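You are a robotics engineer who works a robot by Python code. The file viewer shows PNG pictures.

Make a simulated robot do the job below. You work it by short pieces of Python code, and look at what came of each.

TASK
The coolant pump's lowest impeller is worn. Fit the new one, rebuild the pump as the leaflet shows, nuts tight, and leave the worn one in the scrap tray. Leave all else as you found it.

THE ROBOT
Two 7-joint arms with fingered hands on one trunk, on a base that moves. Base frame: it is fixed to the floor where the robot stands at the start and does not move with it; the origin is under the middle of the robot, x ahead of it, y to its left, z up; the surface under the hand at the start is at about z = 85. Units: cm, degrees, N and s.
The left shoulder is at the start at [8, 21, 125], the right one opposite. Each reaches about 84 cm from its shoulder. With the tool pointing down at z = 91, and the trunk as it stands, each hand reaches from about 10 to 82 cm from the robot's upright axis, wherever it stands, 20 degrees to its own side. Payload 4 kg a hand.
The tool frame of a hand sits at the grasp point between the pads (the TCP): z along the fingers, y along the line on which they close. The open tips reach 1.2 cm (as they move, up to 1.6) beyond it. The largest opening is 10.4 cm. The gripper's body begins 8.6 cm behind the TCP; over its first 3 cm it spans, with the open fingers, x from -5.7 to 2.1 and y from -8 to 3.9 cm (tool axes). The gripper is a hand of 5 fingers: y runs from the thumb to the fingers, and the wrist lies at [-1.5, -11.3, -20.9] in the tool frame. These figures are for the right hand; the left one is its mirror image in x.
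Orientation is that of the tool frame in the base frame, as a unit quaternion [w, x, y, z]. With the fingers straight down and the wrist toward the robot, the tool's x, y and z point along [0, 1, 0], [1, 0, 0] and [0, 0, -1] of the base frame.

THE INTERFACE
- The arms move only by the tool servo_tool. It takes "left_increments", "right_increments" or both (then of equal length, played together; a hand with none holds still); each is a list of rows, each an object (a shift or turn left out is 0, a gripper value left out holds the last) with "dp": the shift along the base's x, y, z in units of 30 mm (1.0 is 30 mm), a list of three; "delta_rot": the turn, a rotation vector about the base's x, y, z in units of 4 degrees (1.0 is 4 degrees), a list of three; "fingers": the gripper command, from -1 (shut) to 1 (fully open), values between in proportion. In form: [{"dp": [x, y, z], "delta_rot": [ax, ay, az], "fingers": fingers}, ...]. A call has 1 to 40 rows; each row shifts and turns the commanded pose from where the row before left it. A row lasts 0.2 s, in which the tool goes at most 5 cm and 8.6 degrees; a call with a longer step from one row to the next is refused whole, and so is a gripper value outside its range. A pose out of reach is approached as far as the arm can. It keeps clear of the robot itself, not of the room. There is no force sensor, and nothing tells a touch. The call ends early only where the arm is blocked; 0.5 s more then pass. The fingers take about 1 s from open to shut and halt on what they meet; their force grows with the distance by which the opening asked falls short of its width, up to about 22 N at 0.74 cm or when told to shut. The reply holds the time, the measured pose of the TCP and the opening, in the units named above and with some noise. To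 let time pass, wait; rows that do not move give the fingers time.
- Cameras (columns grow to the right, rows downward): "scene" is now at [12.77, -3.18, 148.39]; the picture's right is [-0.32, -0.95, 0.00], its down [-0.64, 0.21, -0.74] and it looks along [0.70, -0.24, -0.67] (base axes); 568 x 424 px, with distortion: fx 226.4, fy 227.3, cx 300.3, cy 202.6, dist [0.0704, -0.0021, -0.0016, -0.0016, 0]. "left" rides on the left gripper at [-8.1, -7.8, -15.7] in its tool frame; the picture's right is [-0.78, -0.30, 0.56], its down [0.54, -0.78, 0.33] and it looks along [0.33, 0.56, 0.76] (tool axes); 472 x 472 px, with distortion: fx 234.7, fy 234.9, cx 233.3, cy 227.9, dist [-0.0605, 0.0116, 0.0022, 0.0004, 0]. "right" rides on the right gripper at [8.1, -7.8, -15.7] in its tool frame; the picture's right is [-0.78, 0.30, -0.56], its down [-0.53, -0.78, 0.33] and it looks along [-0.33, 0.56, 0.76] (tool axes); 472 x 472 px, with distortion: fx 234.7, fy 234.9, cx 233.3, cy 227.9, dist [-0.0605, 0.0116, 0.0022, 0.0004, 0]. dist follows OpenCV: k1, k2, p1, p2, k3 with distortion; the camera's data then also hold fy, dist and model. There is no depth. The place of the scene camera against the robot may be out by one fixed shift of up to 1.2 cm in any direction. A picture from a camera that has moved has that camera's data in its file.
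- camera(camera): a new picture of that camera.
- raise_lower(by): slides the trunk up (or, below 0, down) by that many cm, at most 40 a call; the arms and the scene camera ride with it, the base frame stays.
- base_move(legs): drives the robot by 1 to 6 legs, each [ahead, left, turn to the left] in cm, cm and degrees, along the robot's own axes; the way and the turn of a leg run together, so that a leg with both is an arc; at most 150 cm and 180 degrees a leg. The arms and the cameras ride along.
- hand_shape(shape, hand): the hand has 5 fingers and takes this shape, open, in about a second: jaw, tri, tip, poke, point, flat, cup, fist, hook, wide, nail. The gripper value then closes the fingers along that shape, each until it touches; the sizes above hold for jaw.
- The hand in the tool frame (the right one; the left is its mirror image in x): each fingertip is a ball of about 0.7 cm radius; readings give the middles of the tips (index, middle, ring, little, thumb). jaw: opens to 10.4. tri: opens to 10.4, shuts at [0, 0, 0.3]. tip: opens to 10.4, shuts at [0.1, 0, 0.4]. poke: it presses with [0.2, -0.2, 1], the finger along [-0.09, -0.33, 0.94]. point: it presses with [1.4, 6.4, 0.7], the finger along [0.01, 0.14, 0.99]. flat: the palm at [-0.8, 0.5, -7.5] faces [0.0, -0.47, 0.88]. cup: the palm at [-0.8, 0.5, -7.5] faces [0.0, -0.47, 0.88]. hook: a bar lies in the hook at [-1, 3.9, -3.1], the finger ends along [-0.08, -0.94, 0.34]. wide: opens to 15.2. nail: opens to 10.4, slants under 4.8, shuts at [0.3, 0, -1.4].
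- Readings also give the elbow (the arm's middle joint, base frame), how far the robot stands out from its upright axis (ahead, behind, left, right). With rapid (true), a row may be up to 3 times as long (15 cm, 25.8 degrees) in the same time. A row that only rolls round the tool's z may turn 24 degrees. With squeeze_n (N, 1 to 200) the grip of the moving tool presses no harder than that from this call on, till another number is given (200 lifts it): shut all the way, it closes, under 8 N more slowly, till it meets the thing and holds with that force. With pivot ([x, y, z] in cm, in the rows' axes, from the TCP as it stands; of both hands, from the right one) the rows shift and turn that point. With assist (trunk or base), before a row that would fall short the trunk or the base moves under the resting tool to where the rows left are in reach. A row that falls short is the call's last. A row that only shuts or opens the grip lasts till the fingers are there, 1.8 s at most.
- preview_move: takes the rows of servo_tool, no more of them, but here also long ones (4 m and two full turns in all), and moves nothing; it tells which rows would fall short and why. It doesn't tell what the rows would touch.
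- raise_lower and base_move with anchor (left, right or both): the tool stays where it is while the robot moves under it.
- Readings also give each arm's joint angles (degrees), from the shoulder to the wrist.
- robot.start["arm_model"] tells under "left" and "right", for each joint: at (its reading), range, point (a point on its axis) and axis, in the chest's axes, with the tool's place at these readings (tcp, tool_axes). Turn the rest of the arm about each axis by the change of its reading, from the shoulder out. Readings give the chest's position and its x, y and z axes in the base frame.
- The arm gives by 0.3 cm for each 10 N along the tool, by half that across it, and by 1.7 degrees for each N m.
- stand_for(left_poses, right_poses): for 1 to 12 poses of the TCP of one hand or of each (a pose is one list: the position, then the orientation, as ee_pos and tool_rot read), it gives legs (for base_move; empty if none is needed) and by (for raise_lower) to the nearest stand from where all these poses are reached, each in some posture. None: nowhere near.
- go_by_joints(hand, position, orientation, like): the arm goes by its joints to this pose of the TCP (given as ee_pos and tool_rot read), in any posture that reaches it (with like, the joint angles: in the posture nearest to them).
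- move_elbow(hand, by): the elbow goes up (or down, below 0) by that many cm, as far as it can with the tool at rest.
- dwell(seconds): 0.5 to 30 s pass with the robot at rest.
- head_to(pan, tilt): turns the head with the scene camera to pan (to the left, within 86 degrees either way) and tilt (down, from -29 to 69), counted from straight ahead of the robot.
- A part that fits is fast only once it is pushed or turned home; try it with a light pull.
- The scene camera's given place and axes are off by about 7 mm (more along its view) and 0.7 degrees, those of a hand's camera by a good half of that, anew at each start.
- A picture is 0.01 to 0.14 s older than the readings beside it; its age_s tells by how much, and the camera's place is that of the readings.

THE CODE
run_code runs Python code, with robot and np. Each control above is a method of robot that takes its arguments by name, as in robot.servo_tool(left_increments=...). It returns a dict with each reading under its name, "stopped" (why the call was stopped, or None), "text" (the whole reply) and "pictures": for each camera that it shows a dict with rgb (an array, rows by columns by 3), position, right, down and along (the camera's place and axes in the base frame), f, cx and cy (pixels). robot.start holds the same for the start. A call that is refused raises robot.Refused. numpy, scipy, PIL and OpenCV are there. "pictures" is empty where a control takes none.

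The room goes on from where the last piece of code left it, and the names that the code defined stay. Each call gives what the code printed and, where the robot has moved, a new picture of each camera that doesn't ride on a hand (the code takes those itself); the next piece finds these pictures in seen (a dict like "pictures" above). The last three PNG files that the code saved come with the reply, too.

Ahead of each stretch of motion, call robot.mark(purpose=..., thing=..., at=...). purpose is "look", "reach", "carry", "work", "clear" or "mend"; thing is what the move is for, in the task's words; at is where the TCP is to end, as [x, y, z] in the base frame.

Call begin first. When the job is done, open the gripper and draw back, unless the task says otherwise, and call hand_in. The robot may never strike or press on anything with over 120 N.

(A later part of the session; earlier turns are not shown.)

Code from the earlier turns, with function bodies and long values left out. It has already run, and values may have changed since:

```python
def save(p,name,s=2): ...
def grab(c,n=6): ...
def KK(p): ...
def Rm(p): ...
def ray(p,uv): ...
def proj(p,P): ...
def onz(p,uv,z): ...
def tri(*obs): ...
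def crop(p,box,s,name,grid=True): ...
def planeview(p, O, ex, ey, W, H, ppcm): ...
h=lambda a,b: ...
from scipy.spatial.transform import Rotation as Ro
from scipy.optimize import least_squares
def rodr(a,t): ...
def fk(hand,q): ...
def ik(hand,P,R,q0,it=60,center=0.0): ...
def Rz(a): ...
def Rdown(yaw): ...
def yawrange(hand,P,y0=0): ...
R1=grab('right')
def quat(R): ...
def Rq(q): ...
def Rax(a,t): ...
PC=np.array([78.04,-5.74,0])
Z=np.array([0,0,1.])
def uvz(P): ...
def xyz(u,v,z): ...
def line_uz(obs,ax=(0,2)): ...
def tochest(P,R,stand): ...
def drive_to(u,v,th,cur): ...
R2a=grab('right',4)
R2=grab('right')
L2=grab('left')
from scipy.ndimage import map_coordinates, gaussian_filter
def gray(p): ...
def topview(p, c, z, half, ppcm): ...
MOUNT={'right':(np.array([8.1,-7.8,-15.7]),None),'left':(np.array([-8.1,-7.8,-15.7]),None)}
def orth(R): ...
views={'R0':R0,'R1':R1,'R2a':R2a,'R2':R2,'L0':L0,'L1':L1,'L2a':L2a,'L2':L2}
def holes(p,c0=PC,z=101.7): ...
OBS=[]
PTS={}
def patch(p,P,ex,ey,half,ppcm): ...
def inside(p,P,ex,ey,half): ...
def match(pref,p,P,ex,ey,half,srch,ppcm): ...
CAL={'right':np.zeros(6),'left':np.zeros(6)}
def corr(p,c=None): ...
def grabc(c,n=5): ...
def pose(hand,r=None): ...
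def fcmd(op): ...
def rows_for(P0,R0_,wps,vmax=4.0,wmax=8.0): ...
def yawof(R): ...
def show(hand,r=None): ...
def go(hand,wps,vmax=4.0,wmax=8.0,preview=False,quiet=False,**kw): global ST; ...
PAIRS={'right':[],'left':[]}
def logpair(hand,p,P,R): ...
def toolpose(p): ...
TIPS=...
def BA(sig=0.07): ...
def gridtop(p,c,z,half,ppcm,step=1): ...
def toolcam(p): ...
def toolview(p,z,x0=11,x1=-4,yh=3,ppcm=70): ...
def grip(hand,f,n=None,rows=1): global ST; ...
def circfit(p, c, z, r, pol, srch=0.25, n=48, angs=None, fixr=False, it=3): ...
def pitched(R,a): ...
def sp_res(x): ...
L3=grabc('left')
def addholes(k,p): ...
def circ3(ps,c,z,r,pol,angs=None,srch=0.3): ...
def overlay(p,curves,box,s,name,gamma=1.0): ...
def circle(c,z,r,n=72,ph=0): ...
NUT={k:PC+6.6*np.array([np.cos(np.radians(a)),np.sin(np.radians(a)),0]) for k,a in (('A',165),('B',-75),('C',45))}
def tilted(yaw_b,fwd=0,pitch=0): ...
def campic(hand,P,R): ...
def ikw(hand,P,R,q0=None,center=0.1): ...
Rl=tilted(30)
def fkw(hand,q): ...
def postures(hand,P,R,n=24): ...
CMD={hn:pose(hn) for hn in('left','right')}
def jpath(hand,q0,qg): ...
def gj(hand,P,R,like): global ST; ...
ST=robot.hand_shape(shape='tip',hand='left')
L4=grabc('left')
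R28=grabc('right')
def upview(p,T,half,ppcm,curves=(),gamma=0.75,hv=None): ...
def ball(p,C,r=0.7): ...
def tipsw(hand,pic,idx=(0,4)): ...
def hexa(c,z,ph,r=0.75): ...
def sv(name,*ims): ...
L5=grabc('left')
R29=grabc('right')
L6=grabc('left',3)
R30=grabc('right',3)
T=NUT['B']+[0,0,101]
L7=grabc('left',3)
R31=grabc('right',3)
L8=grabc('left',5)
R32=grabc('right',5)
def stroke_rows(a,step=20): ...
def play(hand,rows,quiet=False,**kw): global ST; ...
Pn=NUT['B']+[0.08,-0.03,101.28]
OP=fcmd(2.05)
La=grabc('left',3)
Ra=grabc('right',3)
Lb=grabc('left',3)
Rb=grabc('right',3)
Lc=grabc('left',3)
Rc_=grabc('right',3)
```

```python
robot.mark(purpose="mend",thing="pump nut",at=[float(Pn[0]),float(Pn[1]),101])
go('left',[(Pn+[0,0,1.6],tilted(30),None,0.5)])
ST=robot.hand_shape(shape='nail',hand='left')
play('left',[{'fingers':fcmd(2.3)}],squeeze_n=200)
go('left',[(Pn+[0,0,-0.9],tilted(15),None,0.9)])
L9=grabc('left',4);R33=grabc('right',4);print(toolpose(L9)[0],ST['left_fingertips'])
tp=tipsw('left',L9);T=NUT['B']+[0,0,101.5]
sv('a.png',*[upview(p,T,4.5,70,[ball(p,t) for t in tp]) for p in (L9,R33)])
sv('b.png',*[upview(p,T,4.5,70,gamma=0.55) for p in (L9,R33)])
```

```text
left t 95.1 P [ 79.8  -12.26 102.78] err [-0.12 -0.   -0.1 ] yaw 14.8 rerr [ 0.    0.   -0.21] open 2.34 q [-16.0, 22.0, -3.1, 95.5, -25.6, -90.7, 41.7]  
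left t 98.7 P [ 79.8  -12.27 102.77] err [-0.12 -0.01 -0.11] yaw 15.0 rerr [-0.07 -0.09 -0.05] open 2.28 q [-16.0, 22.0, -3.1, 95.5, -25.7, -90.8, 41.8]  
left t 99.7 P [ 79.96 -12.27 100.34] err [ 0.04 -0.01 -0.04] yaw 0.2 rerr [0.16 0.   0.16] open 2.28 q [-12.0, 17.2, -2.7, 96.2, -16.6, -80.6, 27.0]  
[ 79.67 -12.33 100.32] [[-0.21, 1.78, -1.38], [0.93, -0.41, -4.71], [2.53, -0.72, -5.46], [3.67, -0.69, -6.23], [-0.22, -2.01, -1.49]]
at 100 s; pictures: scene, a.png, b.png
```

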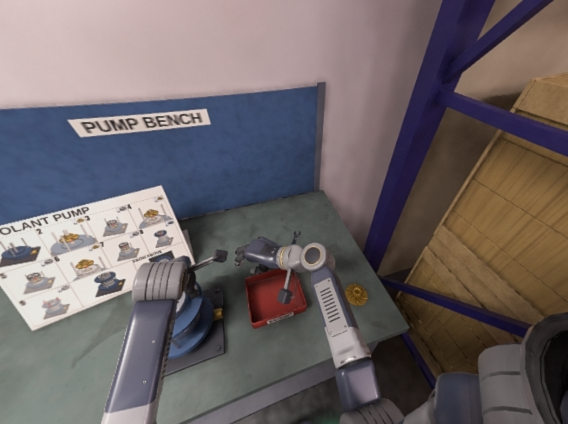

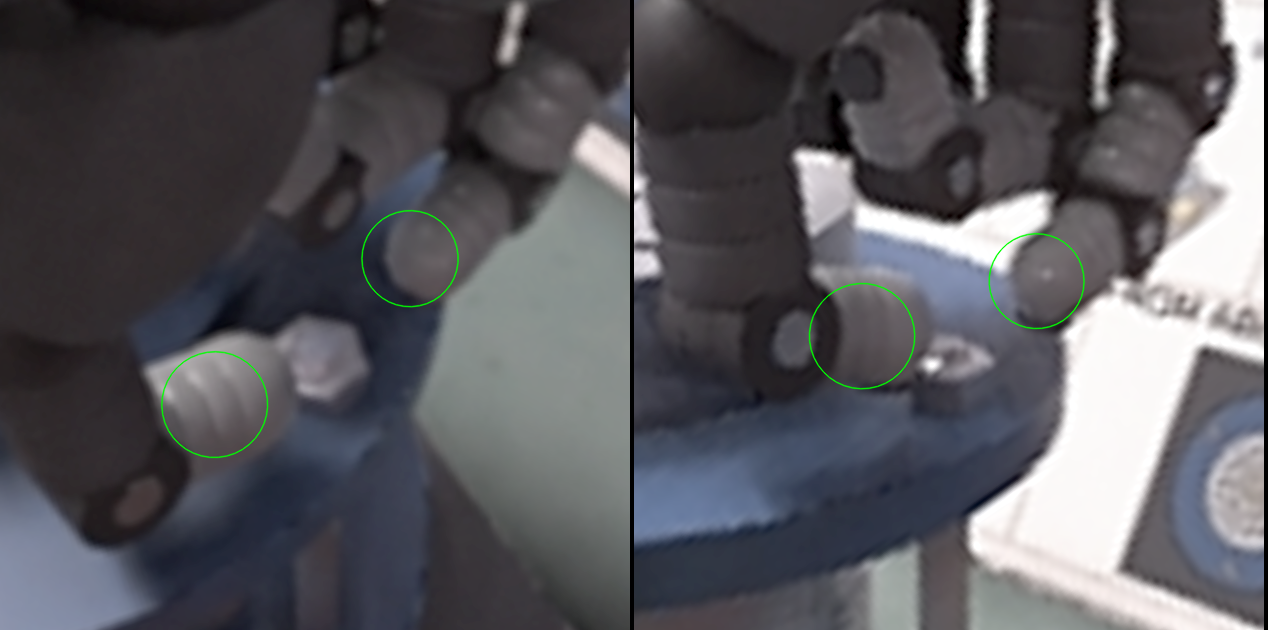

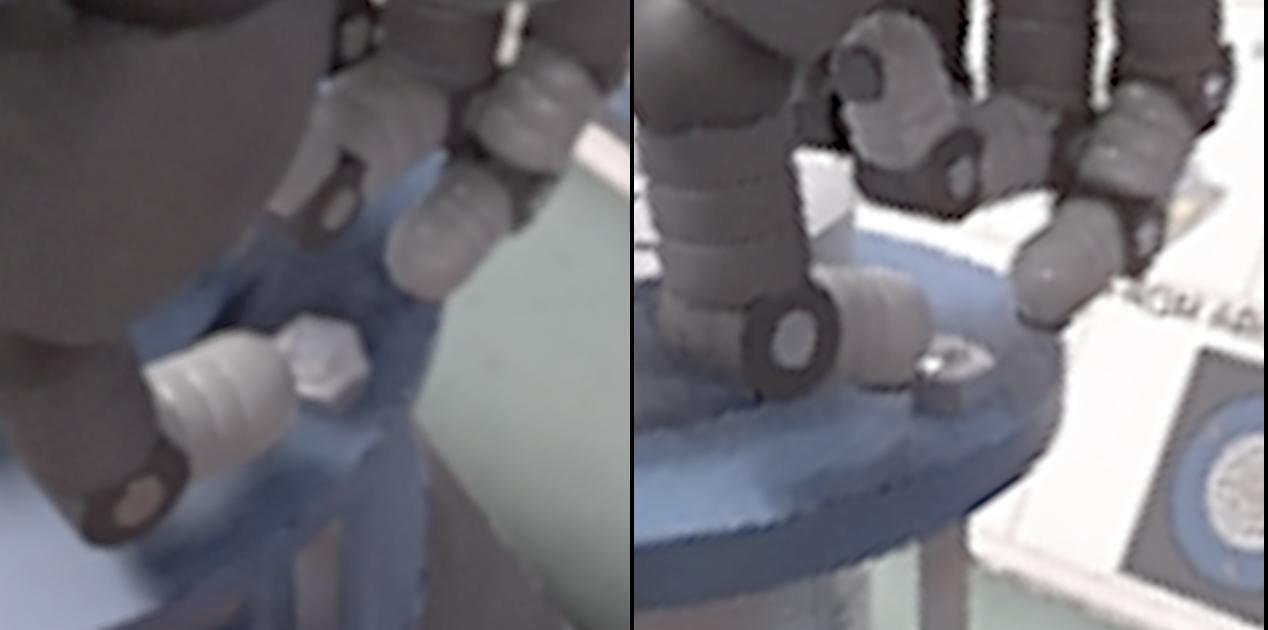

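```python
def uppx(p,T,half,ppcm,x,y,hv=None):
    T=np.array(T,float);d=T-p['position'];d/=np.linalg.norm(d);ex=np.cross(d,Z);ex/=np.linalg.norm(ex);ey=np.cross(d,ex);hv=hv or half
    return proj(p,T+(x/ppcm-half)*ex+(y/ppcm-hv)*ey)[0]
def uptri(T,half,ppcm,*obs): return tri(*[(p,uppx(p,T,half,ppcm,x,y)) for p,x,y in obs])
P,R=toolpose(L9)
for nm,a,b in (('thumb',(240,392),(238,328)),('index',(431,254),(420,279)),('rod',(322,350),(322,345))):
    X,e=uptri(T,4.5,70,(L9,*a),(R33,*b));print(nm,X,R.T@(X-P),e)
for hn in PAIRS:
    for a,b in PAIRS[hn]:print(hn,a)
```

```text
thumb [ 77.97 -12.58 101.84] [-0.25 -1.7  -1.51] [array([-0.6,  1.2]), array([0.8, 0.7])]
index [ 81.73 -12.68 101.69] [-0.35  2.06 -1.37] [array([-0.1,  0.2]), array([0.1, 0.1])]
rod [ 79.64 -12.55 101.17] [-0.22 -0.03 -0.84] [array([-0.1,  0.2]), array([0.1, 0.1])]
right [  8.42  -7.77 -15.71]
right [  8.29  -7.87 -15.82]
right [  8.07  -7.61 -15.59]
right [  8.16  -7.77 -15.65]
right [  8.03  -7.79 -15.56]
right [  8.13  -7.71 -15.64]
right [  8.25  -7.6  -15.65]
right [  8.07  -7.77 -15.63]
left [ -7.97  -7.83 -15.83]
left [ -8.09  -7.88 -15.66]
left [ -8.    -7.77 -15.62]
left [ -8.02  -8.06 -15.71]
left [ -8.12  -7.94 -15.84]
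left [ -8.1   -7.82 -15.74]
left [ -8.12  -7.82 -15.73]
at 100 s; pictures: none, as the robot has not moved
```

```python
def hexfit(p,c,z,af=1.27,pol=-1,srch=0.22,ph0=None,ret=False):
    g=gaussian_filter(gray(p),0.4);best=None
    # coarse search
    def pts(c,ph,off=0):
        a=np.radians(ph+30+60*np.arange(6));nrm=np.c_[np.cos(a),np.sin(a)];tg=np.c_[-nrm[:,1],nrm[:,0]];s=np.linspace(-0.26,0.26,7)*af/1.3
        X=(c[None,None]+nrm[:,None]*(af/2+off)+tg[:,None]*s[None,:,None]).reshape(-1,2);return X,np.repeat(nrm,7,0)
    def val(X):
        q=proj(p,np.c_[X,np.full(len(X),z)]);return map_coordinates(g,[q[:,1],q[:,0]],order=1,mode='nearest')
    c=np.array(c[:2],float)
    for ph in (np.arange(0,60,6) if ph0 is None else [ph0]):
        for dx in np.arange(-0.4,0.41,0.08):
            for dy in np.arange(-0.4,0.41,0.08):
                cc=c+[dx,dy];dd=pol*(val(pts(cc,ph,0.08)[0])-val(pts(cc,ph,-0.08)[0]));sc=np.sum(np.sign(dd)*np.sqrt(np.abs(dd)))
                if best is None or sc>best[0]:best=(sc,cc,ph)
    _,c,ph=best
    for it in range(3):
        X,N=pts(c,ph);s=np.linspace(-srch,srch,31);E=[];NN=[];W=[]
        for k,(x,n_) in enumerate(zip(X,N)):
            q=proj(p,np.c_[x+s[:,None]*n_,np.full(31,z)]);v=map_coordinates(g,[q[:,1],q[:,0]],order=3,mode='nearest');dv=pol*np.gradient(v);i=dv.argmax()
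            if 0<i<30:E.append(x+s[i]*n_);NN.append(k//7);W.append(dv[i])
        E=np.array(E);NN=np.array(NN);W=np.array(W);W=np.clip(W/np.median(W),0,1)
        def rs(x):
            a=np.radians(x[2]+30+60*NN);return W*((E[:,0]-x[0])*np.cos(a)+(E[:,1]-x[1])*np.sin(a)-x[3]/2)
        f=least_squares(lambda x:np.r_[rs(x),(x[3]-af)*0.5],[c[0],c[1],ph,af],loss='cauchy',f_scale=0.02);c=f.x[:2];ph=f.x[2]
    return np.r_[c,z],round(ph%60,1),round(f.x[3],3),round(float(np.median(np.abs(f.fun))),3)
for k,p in dict(L4=L4,L5=L5,L8=L8,La=La,Lc=Lc,L9=L9,L3=L3,L2=L2,R1=R1,R2=R2,R2a=R2a).items():
    p=corr(p);r_=hexfit(p,NUT['B'],100.72);print(k,r_)
    if k not in views:views[k]=p
    OBS.append((k,'nB',proj(p,r_[0])[0],1.0))
PTS['nB']=NUT['B']+[0,0,100.72]
for k,p in dict(L4=L4,L3=L3,L2=L2,R1=R1,R2a=R2a).items():
    p=corr(p);r_=hexfit(p,NUT['A'],100.72);print(k,r_);OBS.append((k,'nA',proj(p,r_[0])[0],1.0))
PTS['nA']=NUT['A']+[0,0,100.72]
addholes('L4',L4);addholes('R28',R28)
TIPS+=[('L9',np.array([-0.22,-1.95,-1.48]),uppx(L9,T,4.5,70,240,392)),('L9',np.array([-0.22,1.82,-1.42]),uppx(L9,T,4.5,70,431,254))]
crop(R28,(30,75,62,107),14,'a.png');crop(R28,(142,148,174,180),14,'b.png')
```

```text
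L4 (array([ 79.96, -12.2 , 100.72]), np.float64(46.0), np.float64(1.321), 0.004)
L5 (array([ 79.84, -12.21, 100.72]), np.float64(44.0), np.float64(1.311), 0.008)
L8 (array([ 79.83, -12.12, 100.72]), np.float64(0.3), np.float64(1.283), 0.007)
La (array([ 79.89, -12.37, 100.72]), np.float64(1.2), np.float64(1.338), 0.011)
Lc (array([ 79.76, -11.95, 100.72]), np.float64(2.1), np.float64(1.345), 0.008)
L9 (array([ 79.82, -12.36, 100.72]), np.float64(40.3), np.float64(1.34), 0.035)
L3 (array([ 79.87, -12.25, 100.72]), np.float64(45.4), np.float64(1.371), 0.009)
L2 (array([ 79.63, -12.14, 100.72]), np.float64(43.7), np.float64(1.328), 0.01)
R1 (array([ 79.78, -12.17, 100.72]), np.float64(45.4), np.float64(1.34), 0.008)
R2 (array([ 79.81, -12.2 , 100.72]), np.float64(44.6), np.float64(1.285), 0.008)
R2a (array([ 79.83, -12.24, 100.72]), np.float64(41.7), np.float64(1.29), 0.007)
L4 (array([ 71.9 ,  -4.18, 100.72]), np.float64(46.2), np.float64(1.296), 0.014)
L3 (array([ 71.78,  -4.2 , 100.72]), np.float64(47.5), np.float64(1.324), 0.012)
L2 (array([ 71.56,  -4.12, 100.72]), np.float64(44.1), np.float64(1.334), 0.011)
R1 (array([ 71.66,  -4.11, 100.72]), np.float64(45.1), np.float64(1.27), 0.01)
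R2a (array([ 71.78,  -4.2 , 100.72]), np.float64(44.7), np.float64(1.299), 0.01)
L4 9 shift [ 0.21 -0.    0.  ]
R28 9 shift [ 0.21  0.2  -0.  ]
at 100 s; pictures: a.png, b.png
```

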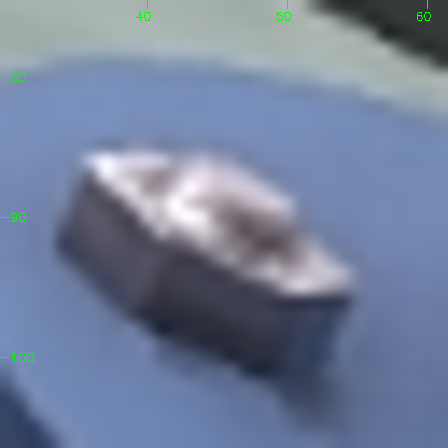

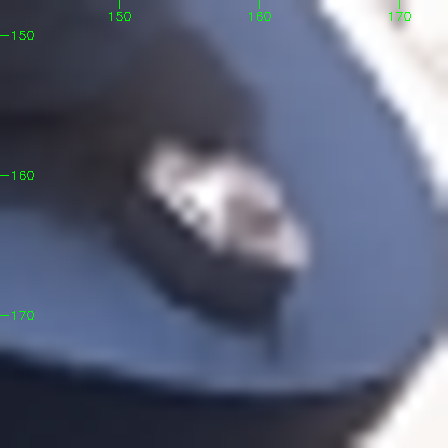

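```python
OBS=[o for o in OBS if not(o[0]=='L9' and o[1]=='nB') and not(o[0]=='R28' and o[1][0]=='h')]
OBS+=[('R28','nA',np.array([45.3,90.1]),1.0),('R28','nB',np.array([157.55,162.6]),1.0)]
STAND={k:(0 if k in('R0','L0') else 1 if k in('R1','L1') else 2 if k in('R2a','L2a','R2','L2','R3') else 3) for k in views}
def BA(sig=0.05,sigs=0.1,cur=3):
    ids=[i for i in PTS if sum(o[1]==i for o in OBS)>=2];ix={i:n for n,i in enumerate(ids)}
    vk=list(views);nv=len(vk);ns=max(STAND.values())+1
    byv={k:[o for o in OBS if o[0]==k and o[1] in ix] for k in vk}
    def res(x,det=False):
        ds=x[12:12+3*ns].reshape(-1,3);dv=x[12+3*ns:12+3*ns+3*nv].reshape(-1,3);X=x[12+3*ns+3*nv:].reshape(-1,3);out=[];d={}
        for n,k in enumerate(vk):
            os=byv[k];c=x[:6] if views[k]['cam']=='right' else x[6:12]
            q=corr(views[k],c)
            for kk,t,uv in TIPS:
                if kk==k:
                    P,R=toolpose(q);e=proj(q,P+R@t)[0]-uv;out.append(e/1.0)
                    if det:print('tip',k,e)
            if not os:continue
            e=proj(q,X[[ix[o[1]] for o in os]]+dv[n]+ds[STAND[k]])-np.array([o[2] for o in os]);d[k]=(e,dv[n])
            out.append((e*np.array([o[3] for o in os])[:,None]).ravel()/0.3)
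        out.append(x[:12]/np.tile([.3,.3,.3,.35,.35,.35],2));out.append(dv.ravel()/sig);out.append((ds/np.array([sigs,sigs,0.03])).ravel());out.append(ds[cur]*1000)
        if det:print('ds',ds)
        return d if det else np.concatenate(out)
    s=least_squares(res,np.r_[CAL['right'],CAL['left'],np.zeros(3*nv+3*ns),np.array([PTS[i] for i in ids]).ravel()],loss='soft_l1',f_scale=2,max_nfev=12)
    CAL['right']=s.x[:6];CAL['left']=s.x[6:12]
    for i in ids:PTS[i]=s.x[12+3*nv+3*ns:].reshape(-1,3)[ix[i]]
    C=np.linalg.inv(s.jac.T@s.jac)
    print(CAL,'sd',np.sqrt(np.diag(C))[:12])
    for k,(e,dv) in res(s.x,True).items():print(k,len(e),e.mean(0),e.std(0),dv)
BA()
print(np.mean([PTS[i] for i in PTS if i[0]=='h'],0),[(i,PTS[i]) for i in PTS if i[0] in 'tsrn'])
```

```text
{'right': array([ 0.03, -0.12, -0.65,  0.27,  0.22, -0.35]), 'left': array([-0.04,  0.17, -0.56,  0.22,  0.16, -0.54])} sd [0.06 0.06 0.08 0.08 0.09 0.08 0.05 0.05 0.08 0.09 0.08 0.07]
tip R3 [-0.26  0.09]
tip R3 [-0.21 -0.58]
tip L9 [0.61 0.02]
tip L9 [-0.31 -0.15]
ds [[ 0.01  0.2  -0.  ]
 [ 0.03  0.09  0.02]
 [ 0.02 -0.01 -0.01]
 [ 0.   -0.   -0.  ]]
R0 46 [0.03 0.03] [0.07 0.09] [-0.03  0.1  -0.05]
R1 49 [0.01 0.01] [0.12 0.1 ] [0.05 0.08 0.07]
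R2a 55 [-0.02  0.01] [0.09 0.12] [ 0.08 -0.06 -0.02]
R2 45 [-0.01 -0.02] [0.15 0.1 ] [0.04 0.01 0.03]
L0 47 [0.   0.04] [0.07 0.08] [ 0.03 -0.04  0.04]
L1 29 [-0.03 -0.01] [0.05 0.09] [-0.05 -0.05 -0.02]
L2a 47 [ 0.03 -0.  ] [0.07 0.08] [-0.    0.06 -0.01]
L2 43 [ 0.   -0.02] [0.08 0.06] [-0.08  0.02 -0.01]
R3 3 [-0.06 -0.03] [0.23 0.03] [-0.04 -0.03 -0.  ]
L3 39 [0.02 0.01] [0.06 0.08] [-0.01  0.06  0.02]
L4 11 [-0.02  0.05] [0.06 0.11] [ 0.09 -0.03 -0.02]
L5 1 [-0.1  -0.04] [0. 0.] [-0.02 -0.02 -0.02]
L8 1 [-0.09 -0.05] [0. 0.] [-0.01 -0.03 -0.02]
La 1 [0.03 0.12] [0. 0.] [ 0.04 -0.02  0.01]
Lc 1 [ 0.05 -0.05] [0. 0.] [-0.03  0.02  0.02]
R28 2 [-0.04 -0.12] [0.07 0.1 ] [ 0.05 -0.05 -0.05]
[ 77.76  -5.84 102.53] [('t0', array([ 76.9 , -48.16,  84.5 ])), ('t2', array([101.93, -36.66,  85.09])), ('t3', array([105.99, -21.83,  85.08])), ('s0', array([ 95.81, -49.35,  84.3 ])), ('s1', array([102.41, -36.67,  85.01])), ('s2', array([101.81, -50.17,  84.3 ])), ('s3', array([ 88.33, -44.15,  84.3 ])), ('s4', array([104.94, -23.8 ,  84.95])), ('ring', array([ 89.68, -53.95,  85.85])), ('nB', array([ 79.5 , -12.21, 100.87])), ('nA', array([ 71.37,  -4.19, 100.87]))]
at 100 s; pictures: none, as the robot has not moved
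```

```python
PC0=PC.copy()   # bench frame origin stays
PU=np.array([77.77,-5.86,0]);ZF=100.2;ZN=100.87
NUT={k:PU+6.6*np.array([np.cos(np.radians(a)),np.sin(np.radians(a)),0]) for k,a in (('A',165),('B',-75),('C',45))};print(NUT)
def sync(hand):
    p=grabc(hand,1);P,R=toolpose(p);return P,R,P-CMD[hand][0]
P,R,dd=sync('left');print(P,dd)
CMD['left']=(P,CMD['left'][1])
def nutpose(k,yawb,z,c=(-0.2,-0.07,0)):
    R=tilted(yawb);return NUT[k]+[0,0,z]-R@np.array(c),R
robot.mark(purpose="work",thing="pump nut",at=[79.5,-12.2,99.5])
go('left',[nutpose('B',45,100.0),(*nutpose('B',45,99.55),fcmd(1.9),0.25)])
print(sync('left'),ST['left_fingertips'])
play('left',[{'fingers':-1}],squeeze_n=200);print(ST['left_fingertips'][0],ST['left_fingertips'][4],sync('left')[0])
La=grabc('left',3);Ra=grabc('right',3)
go('left',[nutpose('B',62,99.5)]);print(ST['left_fingertips'][0],ST['left_fingertips'][4],sync('left')[0])
Lb=grabc('left',3);Rb=grabc('right',3)
sv('a.png',*[topview(p,NUT['B'],ZN,2,120) for p in (La,Lb)])
sv('b.png',*[upview(p,NUT['B']+[0,0,101.5],4,70) for p in (Ra,Rb)])
print([hexfit(p,NUT['B'],ZN) for p in (La,Lb)])
```

```text
{'A': array([71.39, -4.15,  0.  ]), 'B': array([ 79.48, -12.24,   0.  ]), 'C': array([82.44, -1.19,  0.  ])}
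[ 79.67 -12.33 100.32] [-0.25 -0.08 -0.06]
left t 101.4 P [ 79.64 -12.1   99.72] err [ 0.2  -0.07  0.17] yaw 29.7 rerr [ 0.04 -0.16 -0.26] open 1.75 q [-19.2, 22.4, -2.8, 88.1, -32.4, -92.7, 59.3]  
(array([ 79.5 , -12.02,  99.8 ]), array([[-0.5 ,  0.87,  0.  ],
       [ 0.87,  0.5 , -0.  ],
       [-0.  ,  0.  , -1.  ]]), array([0.06, 0.  , 0.25])) [[-0.33, 1.36, -1.41], [0.95, -0.34, -4.93], [2.55, -0.7, -5.68], [3.61, -0.84, -6.29], [-0.3, -1.56, -1.57]]
left t 102.7 P [ 79.72 -11.86  99.76] err [0.28 0.17 0.21] yaw 29.8 rerr [-0.11 -0.2  -0.16] open 0.78 q [-19.2, 22.4, -2.7, 88.1, -32.4, -92.8, 59.3]  
[-0.27, 0.99, -1.29] [-0.34, -1.4, -1.5] [ 79.54 -11.89  99.73]
left t 103.9 P [ 79.99 -12.13 100.14] err [ 0.61 -0.08  0.64] yaw 46.2 rerr [ 1.11 -0.31 -0.79] open 0.46 q [-22.5, 28.5, -1.7, 79.9, -38.0, -101.5, 74.2]  
[-0.37, 0.92, -1.34] [0.01, -1.43, -1.42] [ 79.92 -12.16 100.1 ]
[(array([ 79.46, -12.16, 100.87]), np.float64(8.1), np.float64(1.353), 0.017), (array([ 79.59, -12.18, 100.87]), np.float64(11.4), np.float64(1.361), 0.014)]
at 104 s; pictures: scene, a.png, b.png
```

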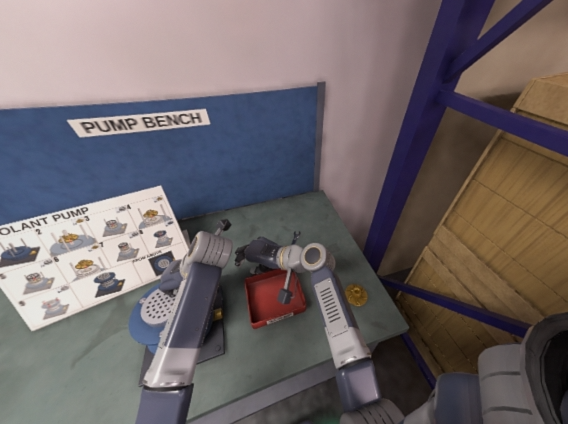

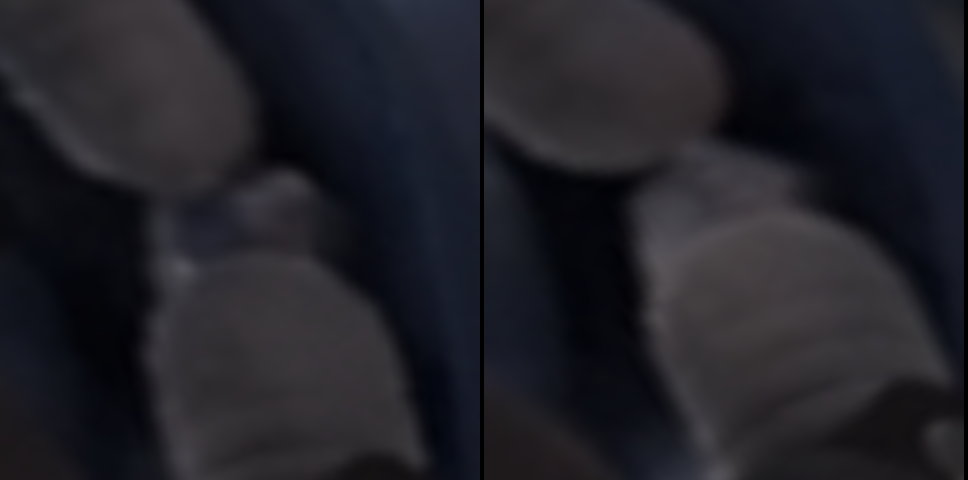

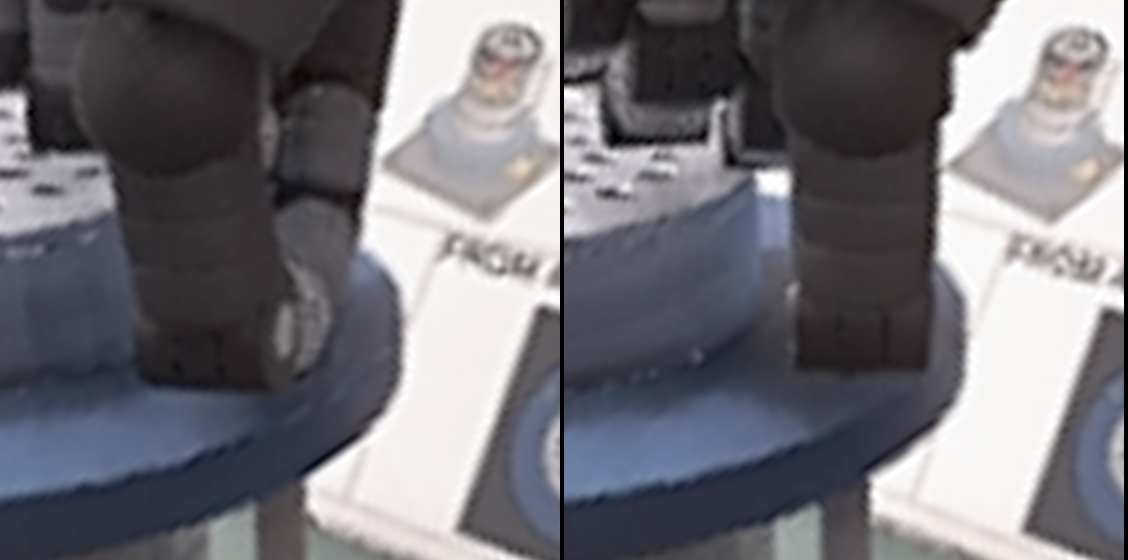

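```python
robot.mark(purpose="mend",thing="pump nut",at=[79.5,-12.2,101.4])
go('left',[(*nutpose('B',55,100.4),fcmd(2.2),0.4),(*nutpose('B',30,103.0),None,1.0)])
ST=robot.hand_shape(shape='tip',hand='left')
L10=grabc('left',4);R34=grabc('right',4);print(hexfit(L10,NUT['B'],ZN))
sv('a.png',topview(L10,NUT['B'],ZN,2,120),upview(R34,NUT['B']+[0,0,100.5],2,120))
```

```text
left t 105.8 P [ 79.59 -11.86 103.03] err [0.1  0.16 0.03] yaw 14.8 rerr [ 0.25 -0.05 -0.21] open 2.21 q [-15.9, 21.7, -3.1, 96.1, -25.7, -91.0, 41.2]  
(array([ 79.45, -12.09, 100.87]), np.float64(10.2), np.float64(1.333), 0.011)
at 108 s; pictures: scene, a.png
```

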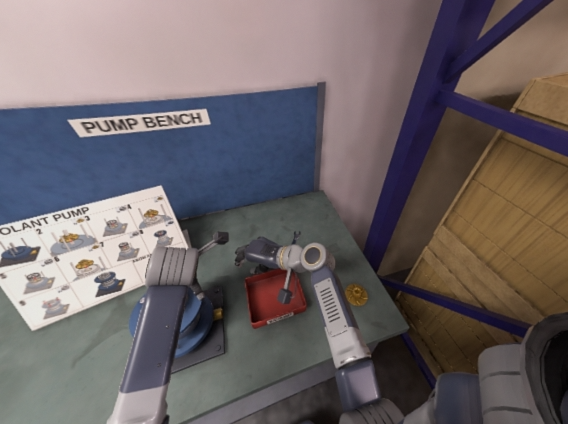

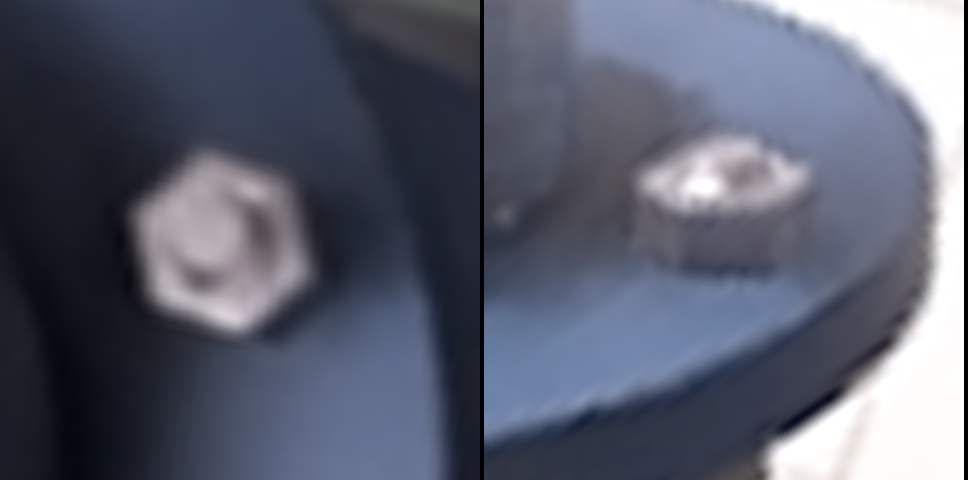

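```python
P,R,dd=sync('left');CMD['left']=(P,CMD['left'][1])
def nutpose(k,yawb,z,c=(-0.03,-0.08,0)):
    R=tilted(yawb);return NUT[k]+[0,0,z]-R@np.array(c),R
robot.mark(purpose="work",thing="pump nut",at=[79.5,-12.2,101.5])
go('left',[(*nutpose('B',15,103.0),fcmd(2.1),0.1),(*nutpose('B',0,101.5),None,0.5)])
print(sync('left')[2],ST['left_fingertips'])
play('left',[{'fingers':-1}],squeeze_n=12);print(ST['left_fingertips'][0],ST['left_fingertips'][4],sync('left')[2])
Ls_=[grabc('left',3)];Rs_=[grabc('right',3)]
for i in range(2):
    play('left',stroke_rows(30,15));print(ST['left_fingertips'][0],ST['left_fingertips'][4],sync('left')[2])
    Ls_.append(grabc('left',3));Rs_.append(grabc('right',3))
sv('a.png',*[topview(p,NUT['B'],ZN,2,100) for p in Ls_])
sv('b.png',*[upview(p,NUT['B']+[0,0,101.2],3,70) for p in Rs_])
print([hexfit(p,NUT['B'],ZN) for p in Ls_])
```

```text
left t 112.6 P [ 79.79 -12.37 101.55] err [ 0.23 -0.14  0.05] yaw -15.1 rerr [-0.05  0.25 -0.11] open 1.92 q [-7.8, 17.2, -1.7, 98.8, -4.6, -79.4, 7.9]  
[ 0.02 -0.12 -0.02] [[0.0, 1.81, 0.41], [0.81, -0.39, -4.71], [2.51, -0.72, -5.45], [3.51, -0.8, -6.23], [-0.03, -1.87, 0.31]]
left t 113.9 P [ 79.62 -12.33 101.71] err [ 0.06 -0.1   0.21] yaw -15.1 rerr [-0.07  0.09 -0.11] open 0.53 q [-7.8, 17.3, -1.7, 99.1, -4.7, -79.6, 8.1]  
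[-0.25, 0.51, 0.28] [-0.08, -0.67, 0.2] [ 0.04 -0.15  0.21]
left t 114.8 P [ 79.77 -12.27 101.75] err [ 0.21 -0.04  0.25] yaw 15.1 rerr [-0.12 -0.34  0.11] open 0.55 q [-16.2, 20.7, -3.0, 94.5, -25.9, -88.6, 43.1]  
[-0.2, 0.39, 0.26] [-0.06, -0.69, 0.13] [ 0.14 -0.16  0.23]
left t 115.7 P [ 79.77 -12.2  101.62] err [0.21 0.03 0.12] yaw 44.8 rerr [ 0.23 -0.34 -0.18] open 0.65 q [-22.4, 29.2, -1.5, 82.5, -37.5, -103.0, 71.4]  
[-0.29, 0.5, 0.32] [-0.06, -0.69, 0.13] [0.17 0.09 0.19]
[(array([ 79.  , -12.23, 100.87]), np.float64(53.9), np.float64(1.132), 0.03), (array([ 79.14, -12.5 , 100.87]), np.float64(0.7), np.float64(1.192), 0.036), (array([ 79.2 , -12.53, 100.87]), np.float64(35.2), np.float64(1.077), 0.022)]
at 116 s; pictures: scene, a.png, b.png
```

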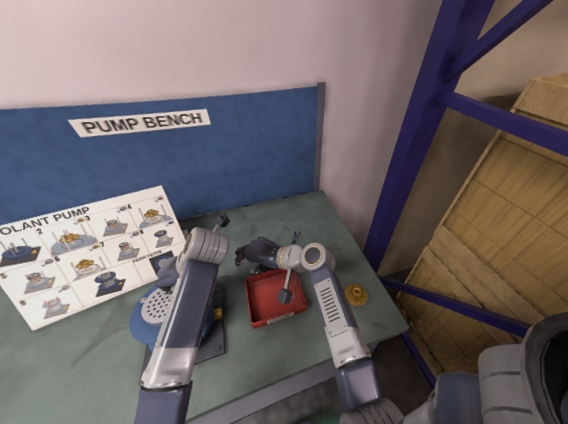

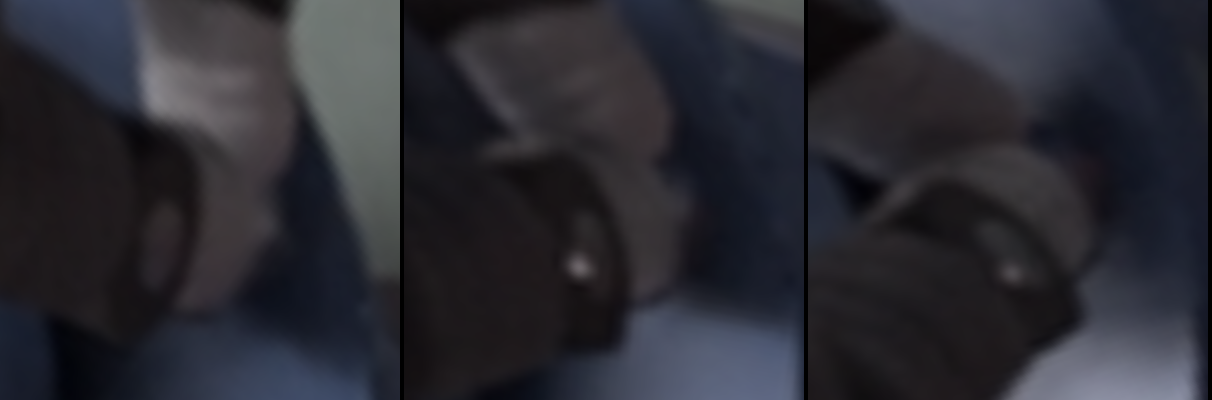

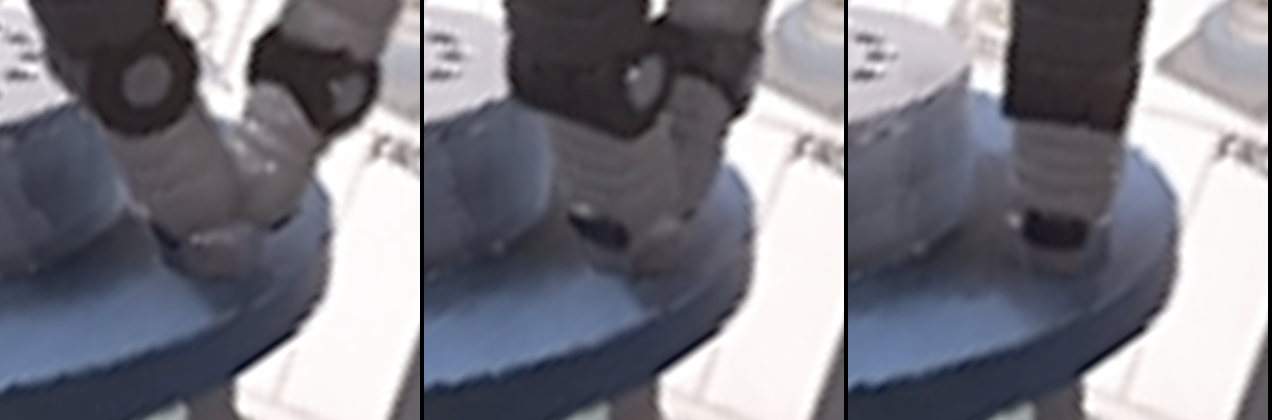

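```python
go('left',[(*nutpose('B',60,102.2),None,0.7),(*nutpose('B',45,102.6),fcmd(3.0),0.15)])
L11=grabc('left',4);R35=grabc('right',4);print(hexfit(L11,NUT['B'],ZN))
sv('a.png',topview(L11,NUT['B'],ZN,2,120),upview(R35,NUT['B']+[0,0,100.5],2,120))
```

```text
left t 117.2 P [ 79.65 -12.31 102.59] err [ 0.12 -0.14 -0.01] yaw 30.1 rerr [-0.02 -0.26  0.1 ] open 3.16 q [-19.7, 25.3, -2.7, 90.2, -32.8, -97.3, 57.2]  
(array([ 79.43, -12.19, 100.87]), np.float64(7.2), np.float64(1.334), 0.01)
at 117 s; pictures: scene, a.png
```

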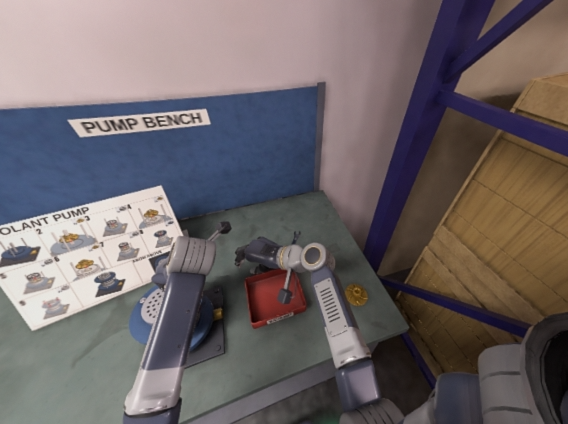

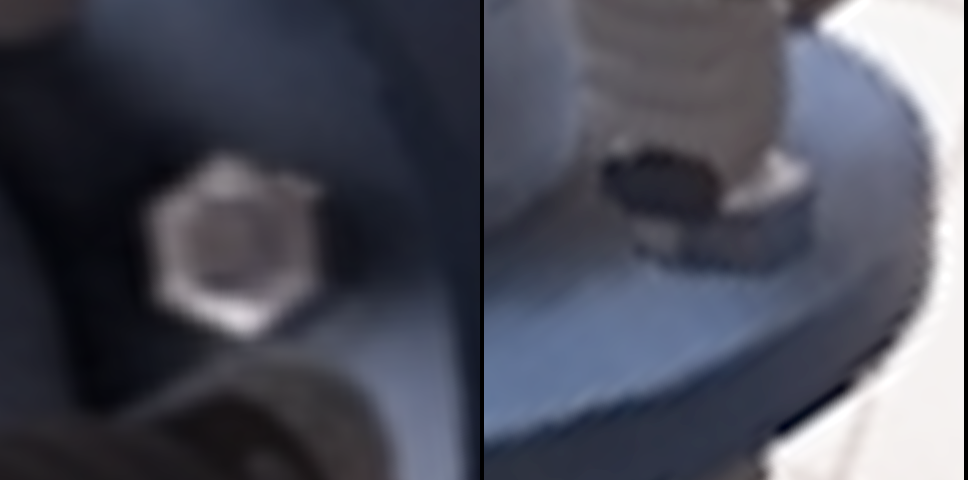

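```python
P,R,dd=sync('left');print(dd);CMD['left']=(P,CMD['left'][1])
go('left',[(*nutpose('B',20,101.35),fcmd(2.0),0.4)])
print(sync('left')[2],ST['left_fingertips'])
play('left',[{'fingers':fcmd(0.8)}],squeeze_n=200);print(ST['left_fingertips'][0],ST['left_fingertips'][4],sync('left')[2])
Ls_=[grabc('left',3)];Rs_=[grabc('right',3)]
play('left',stroke_rows(30,10));print(ST['left_fingertips'][0],ST['left_fingertips'][4],sync('left')[2])
Ls_.append(grabc('left',3));Rs_.append(grabc('right',3))
play('left',[{'fingers':fcmd(2.3)}])
Ls_.append(grabc('left',3));Rs_.append(grabc('right',3))
sv('a.png',*[topview(p,NUT['B'],ZN,2,100) for p in Ls_])
sv('b.png',*[upview(p,NUT['B']+[0,0,101.2],3,70) for p in Rs_])
print([hexfit(p,NUT['B'],ZN) for p in Ls_])
```

```text
[ 0.03 -0.11 -0.03]
left t 118.5 P [ 79.78 -12.2  101.37] err [ 0.22 -0.    0.02] yaw 4.9 rerr [ 0.08  0.08 -0.06] open 2.31 q [-13.6, 18.5, -2.7, 96.8, -19.9, -84.1, 32.0]  
[ 0.04 -0.12  0.08] [[-0.08, 1.69, 0.27], [0.92, -0.38, -4.85], [2.63, -0.68, -5.63], [3.71, -0.82, -6.15], [-0.02, -1.75, 0.12]]
left t 119.4 P [ 79.74 -12.33 101.55] err [ 0.18 -0.13  0.2 ] yaw 5.0 rerr [-0.08 -0.08  0.03] open 1.56 q [-13.7, 18.7, -2.8, 96.8, -20.0, -84.2, 32.2]  
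[-0.19, 0.61, 0.08] [0.09, -0.7, 0.01] [0.06 0.01 0.28]
left t 120.5 P [ 79.7  -12.14 101.56] err [0.14 0.06 0.21] yaw 34.8 rerr [ 0.1  -0.31 -0.18] open 1.41 q [-20.7, 25.8, -2.4, 87.1, -34.6, -98.1, 62.5]  
[-0.19, 0.61, 0.08] [0.23, -0.72, 0.0] [0.21 0.01 0.26]
left t 121.8 P [ 79.78 -12.25 101.52] err [ 0.22 -0.05  0.17] yaw 35.0 rerr [-0.05 -0.1  -0.03] open 2.42 q [-20.7, 25.8, -2.3, 87.0, -34.3, -98.0, 62.8]  
[(array([ 79.03, -12.06, 100.87]), np.float64(14.2), np.float64(1.285), 0.026), (array([ 79.3 , -12.34, 100.87]), np.float64(35.0), np.float64(1.295), 0.032), (array([ 79.47, -12.12, 100.87]), np.float64(9.7), np.float64(1.363), 0.011)]
at 122 s; pictures: scene, a.png, b.png
```

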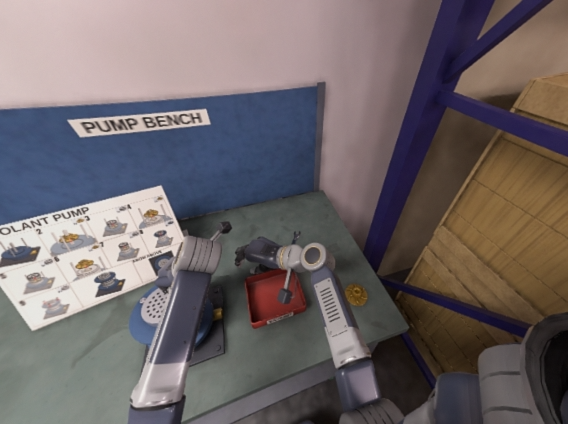

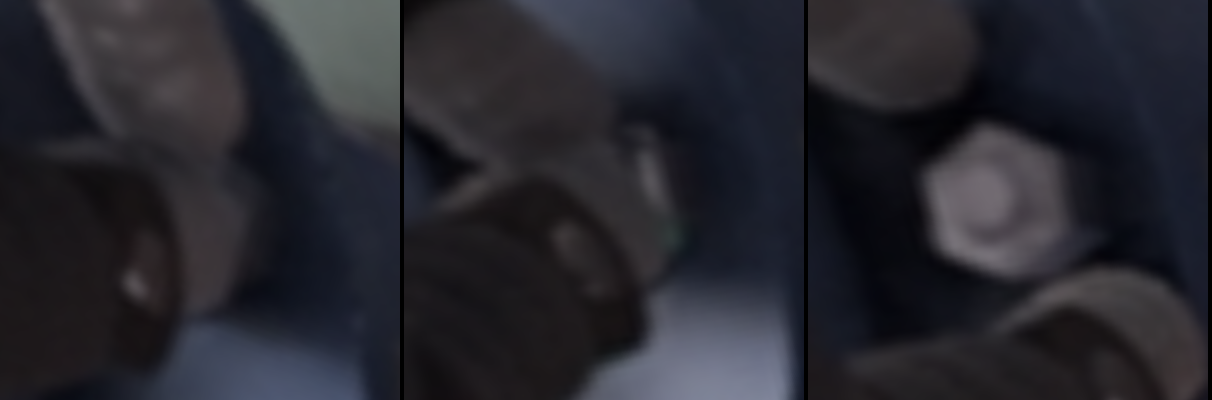

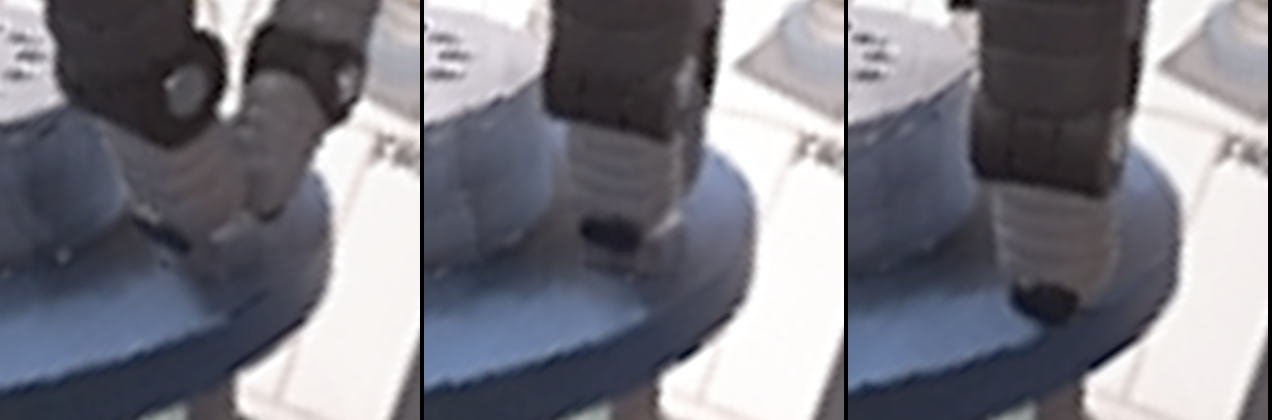

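```python
robot.mark(purpose="mend",thing="pump nut",at=[74.5,-16,104])
P,R,dd=sync('left');CMD['left']=(P,CMD['left'][1])
Rf=tilted(30,0,-12);print(Rf[:,2]@np.array([np.cos(np.radians(105)),np.sin(np.radians(105)),0]))
def outw(k): v=NUT[k]-PU;return v/np.linalg.norm(v)
tipF=np.array([-1.4,6.3,0.05])
Pf=NUT['B']+outw('B')*1.8+[0,0,103.2]-Rf@tipF;print(Pf)
go('left',[(CMD['left'][0]+[0,0,1.8],tilted(42),None,1.0),(Pf,Rf,None,2.0)],preview=True)
```

```text
-0.20791169081775931
[ 73.5  -14.27 102.96]
6 every row is in reach
left fingertips at the last pose, as now bent (base frame): [[75.4, -13.8, 102.5], [72.8, -12.5, 107.3], [72.0, -10.9, 107.8], [71.6, -9.7, 108.2], [71.7, -14.8, 102.6]]
at 122 s; pictures: scene
```

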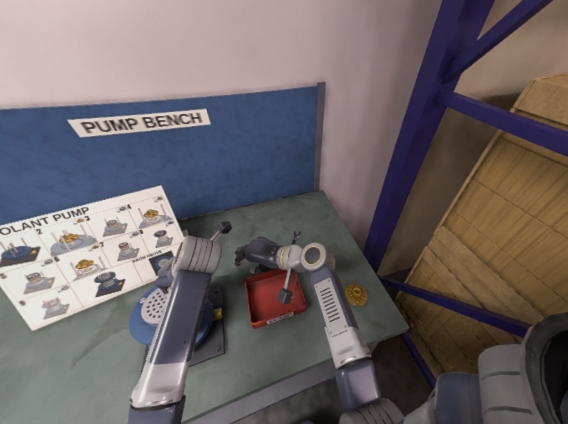

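```python
def go2(wl,wr,vmax=4.0,wmax=8.0,preview=False,**kw):
    global ST
    a,Pl_,Rl_=rows_for(*CMD['left'],wl,vmax,wmax);b,Pr_,Rr_=rows_for(*CMD['right'],wr,vmax,wmax)
    n=max(len(a),len(b));a+=[{'dp':[0,0,0]}]*(n-len(a));b+=[{'dp':[0,0,0]}]*(n-len(b))
    if preview:print(n,robot.preview_move(left_increments=a,right_increments=b)['text']);return
    ST=robot.servo_tool(left_increments=a,right_increments=b,**kw);CMD['left']=(Pl_,Rl_);CMD['right']=(Pr_,Rr_);show('left');show('right')
    if ST['stopped']:CMD.update({hn:pose(hn) for hn in('left','right')})
Rf=tilted(22,0,12)
Pf=NUT['B']+outw('B')*1.8+[0,0,103.6]-Rf@tipF
Ro2=tilted(56,36,0);C2=xyz(-12,-30,108);Po2=C2-Ro2@MOUNT['right'][0]
print(uvz(Po2),proj(campic('right',Po2,Ro2),[xyz(0,0,96),xyz(0,0,104),xyz(0,0,87),xyz(-6.6,0,101),xyz(3.3,-5.7,101)]))
go2([(CMD['left'][0]+[0,0,1.8],tilted(42),None,1.0),(Pf,Rf,None,2.0)],[(Po2,Ro2,None,1.5)])
ST=robot.hand_shape(shape='point',hand='left');print(ST['left_fingertips'])
L12=grabc('left',4);R36=grabc('right',4);save(L12,'a.png')
tp=tipsw('left',L12,range(5));print(tp)
sv('b.png',upview(R36,NUT['B']+[-2,0,102.5],8,60,[ball(R36,t) for t in tp]+[hexa(NUT['B'],ZN,10),circle(PU,ZF,8)]))
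```

```text
[  3.4  -21.65  99.88] [[112.6  161.3 ]
 [144.84 107.21]
 [ 82.74 213.49]
 [ 74.05  96.16]
 [169.37 161.97]]
left t 123.5 P [ 73.49 -13.31 103.82] err [-0.04  0.08 -0.12] yaw 7.0 rerr [0.11 0.16 0.03] open 2.4 q [-21.9, 19.4, -9.3, 101.0, -32.9, -101.6, 36.2]  
right t 123.5 P [ 75.68 -27.71  99.74] err [-0.14 -0.07 -0.14] yaw 41.1 rerr [0.04 0.19 0.23] open 2.63 q [-41.4, 13.0, 49.1, 83.1, 60.3, -64.4, -79.5]  
[[-1.38, 6.63, -0.08], [0.93, -0.86, -5.21], [2.49, -0.94, -5.89], [3.73, -0.99, -5.98], [-1.84, 3.33, -2.64]]
[array([ 80.2 , -13.95, 103.68]), array([ 72.61, -13.68, 109.17]), array([ 72.37, -12.32, 110.16]), array([ 72.17, -11.14, 110.51]), array([ 77.04, -15.33, 106.08])]
at 125 s; pictures: scene, a.png, b.png
```

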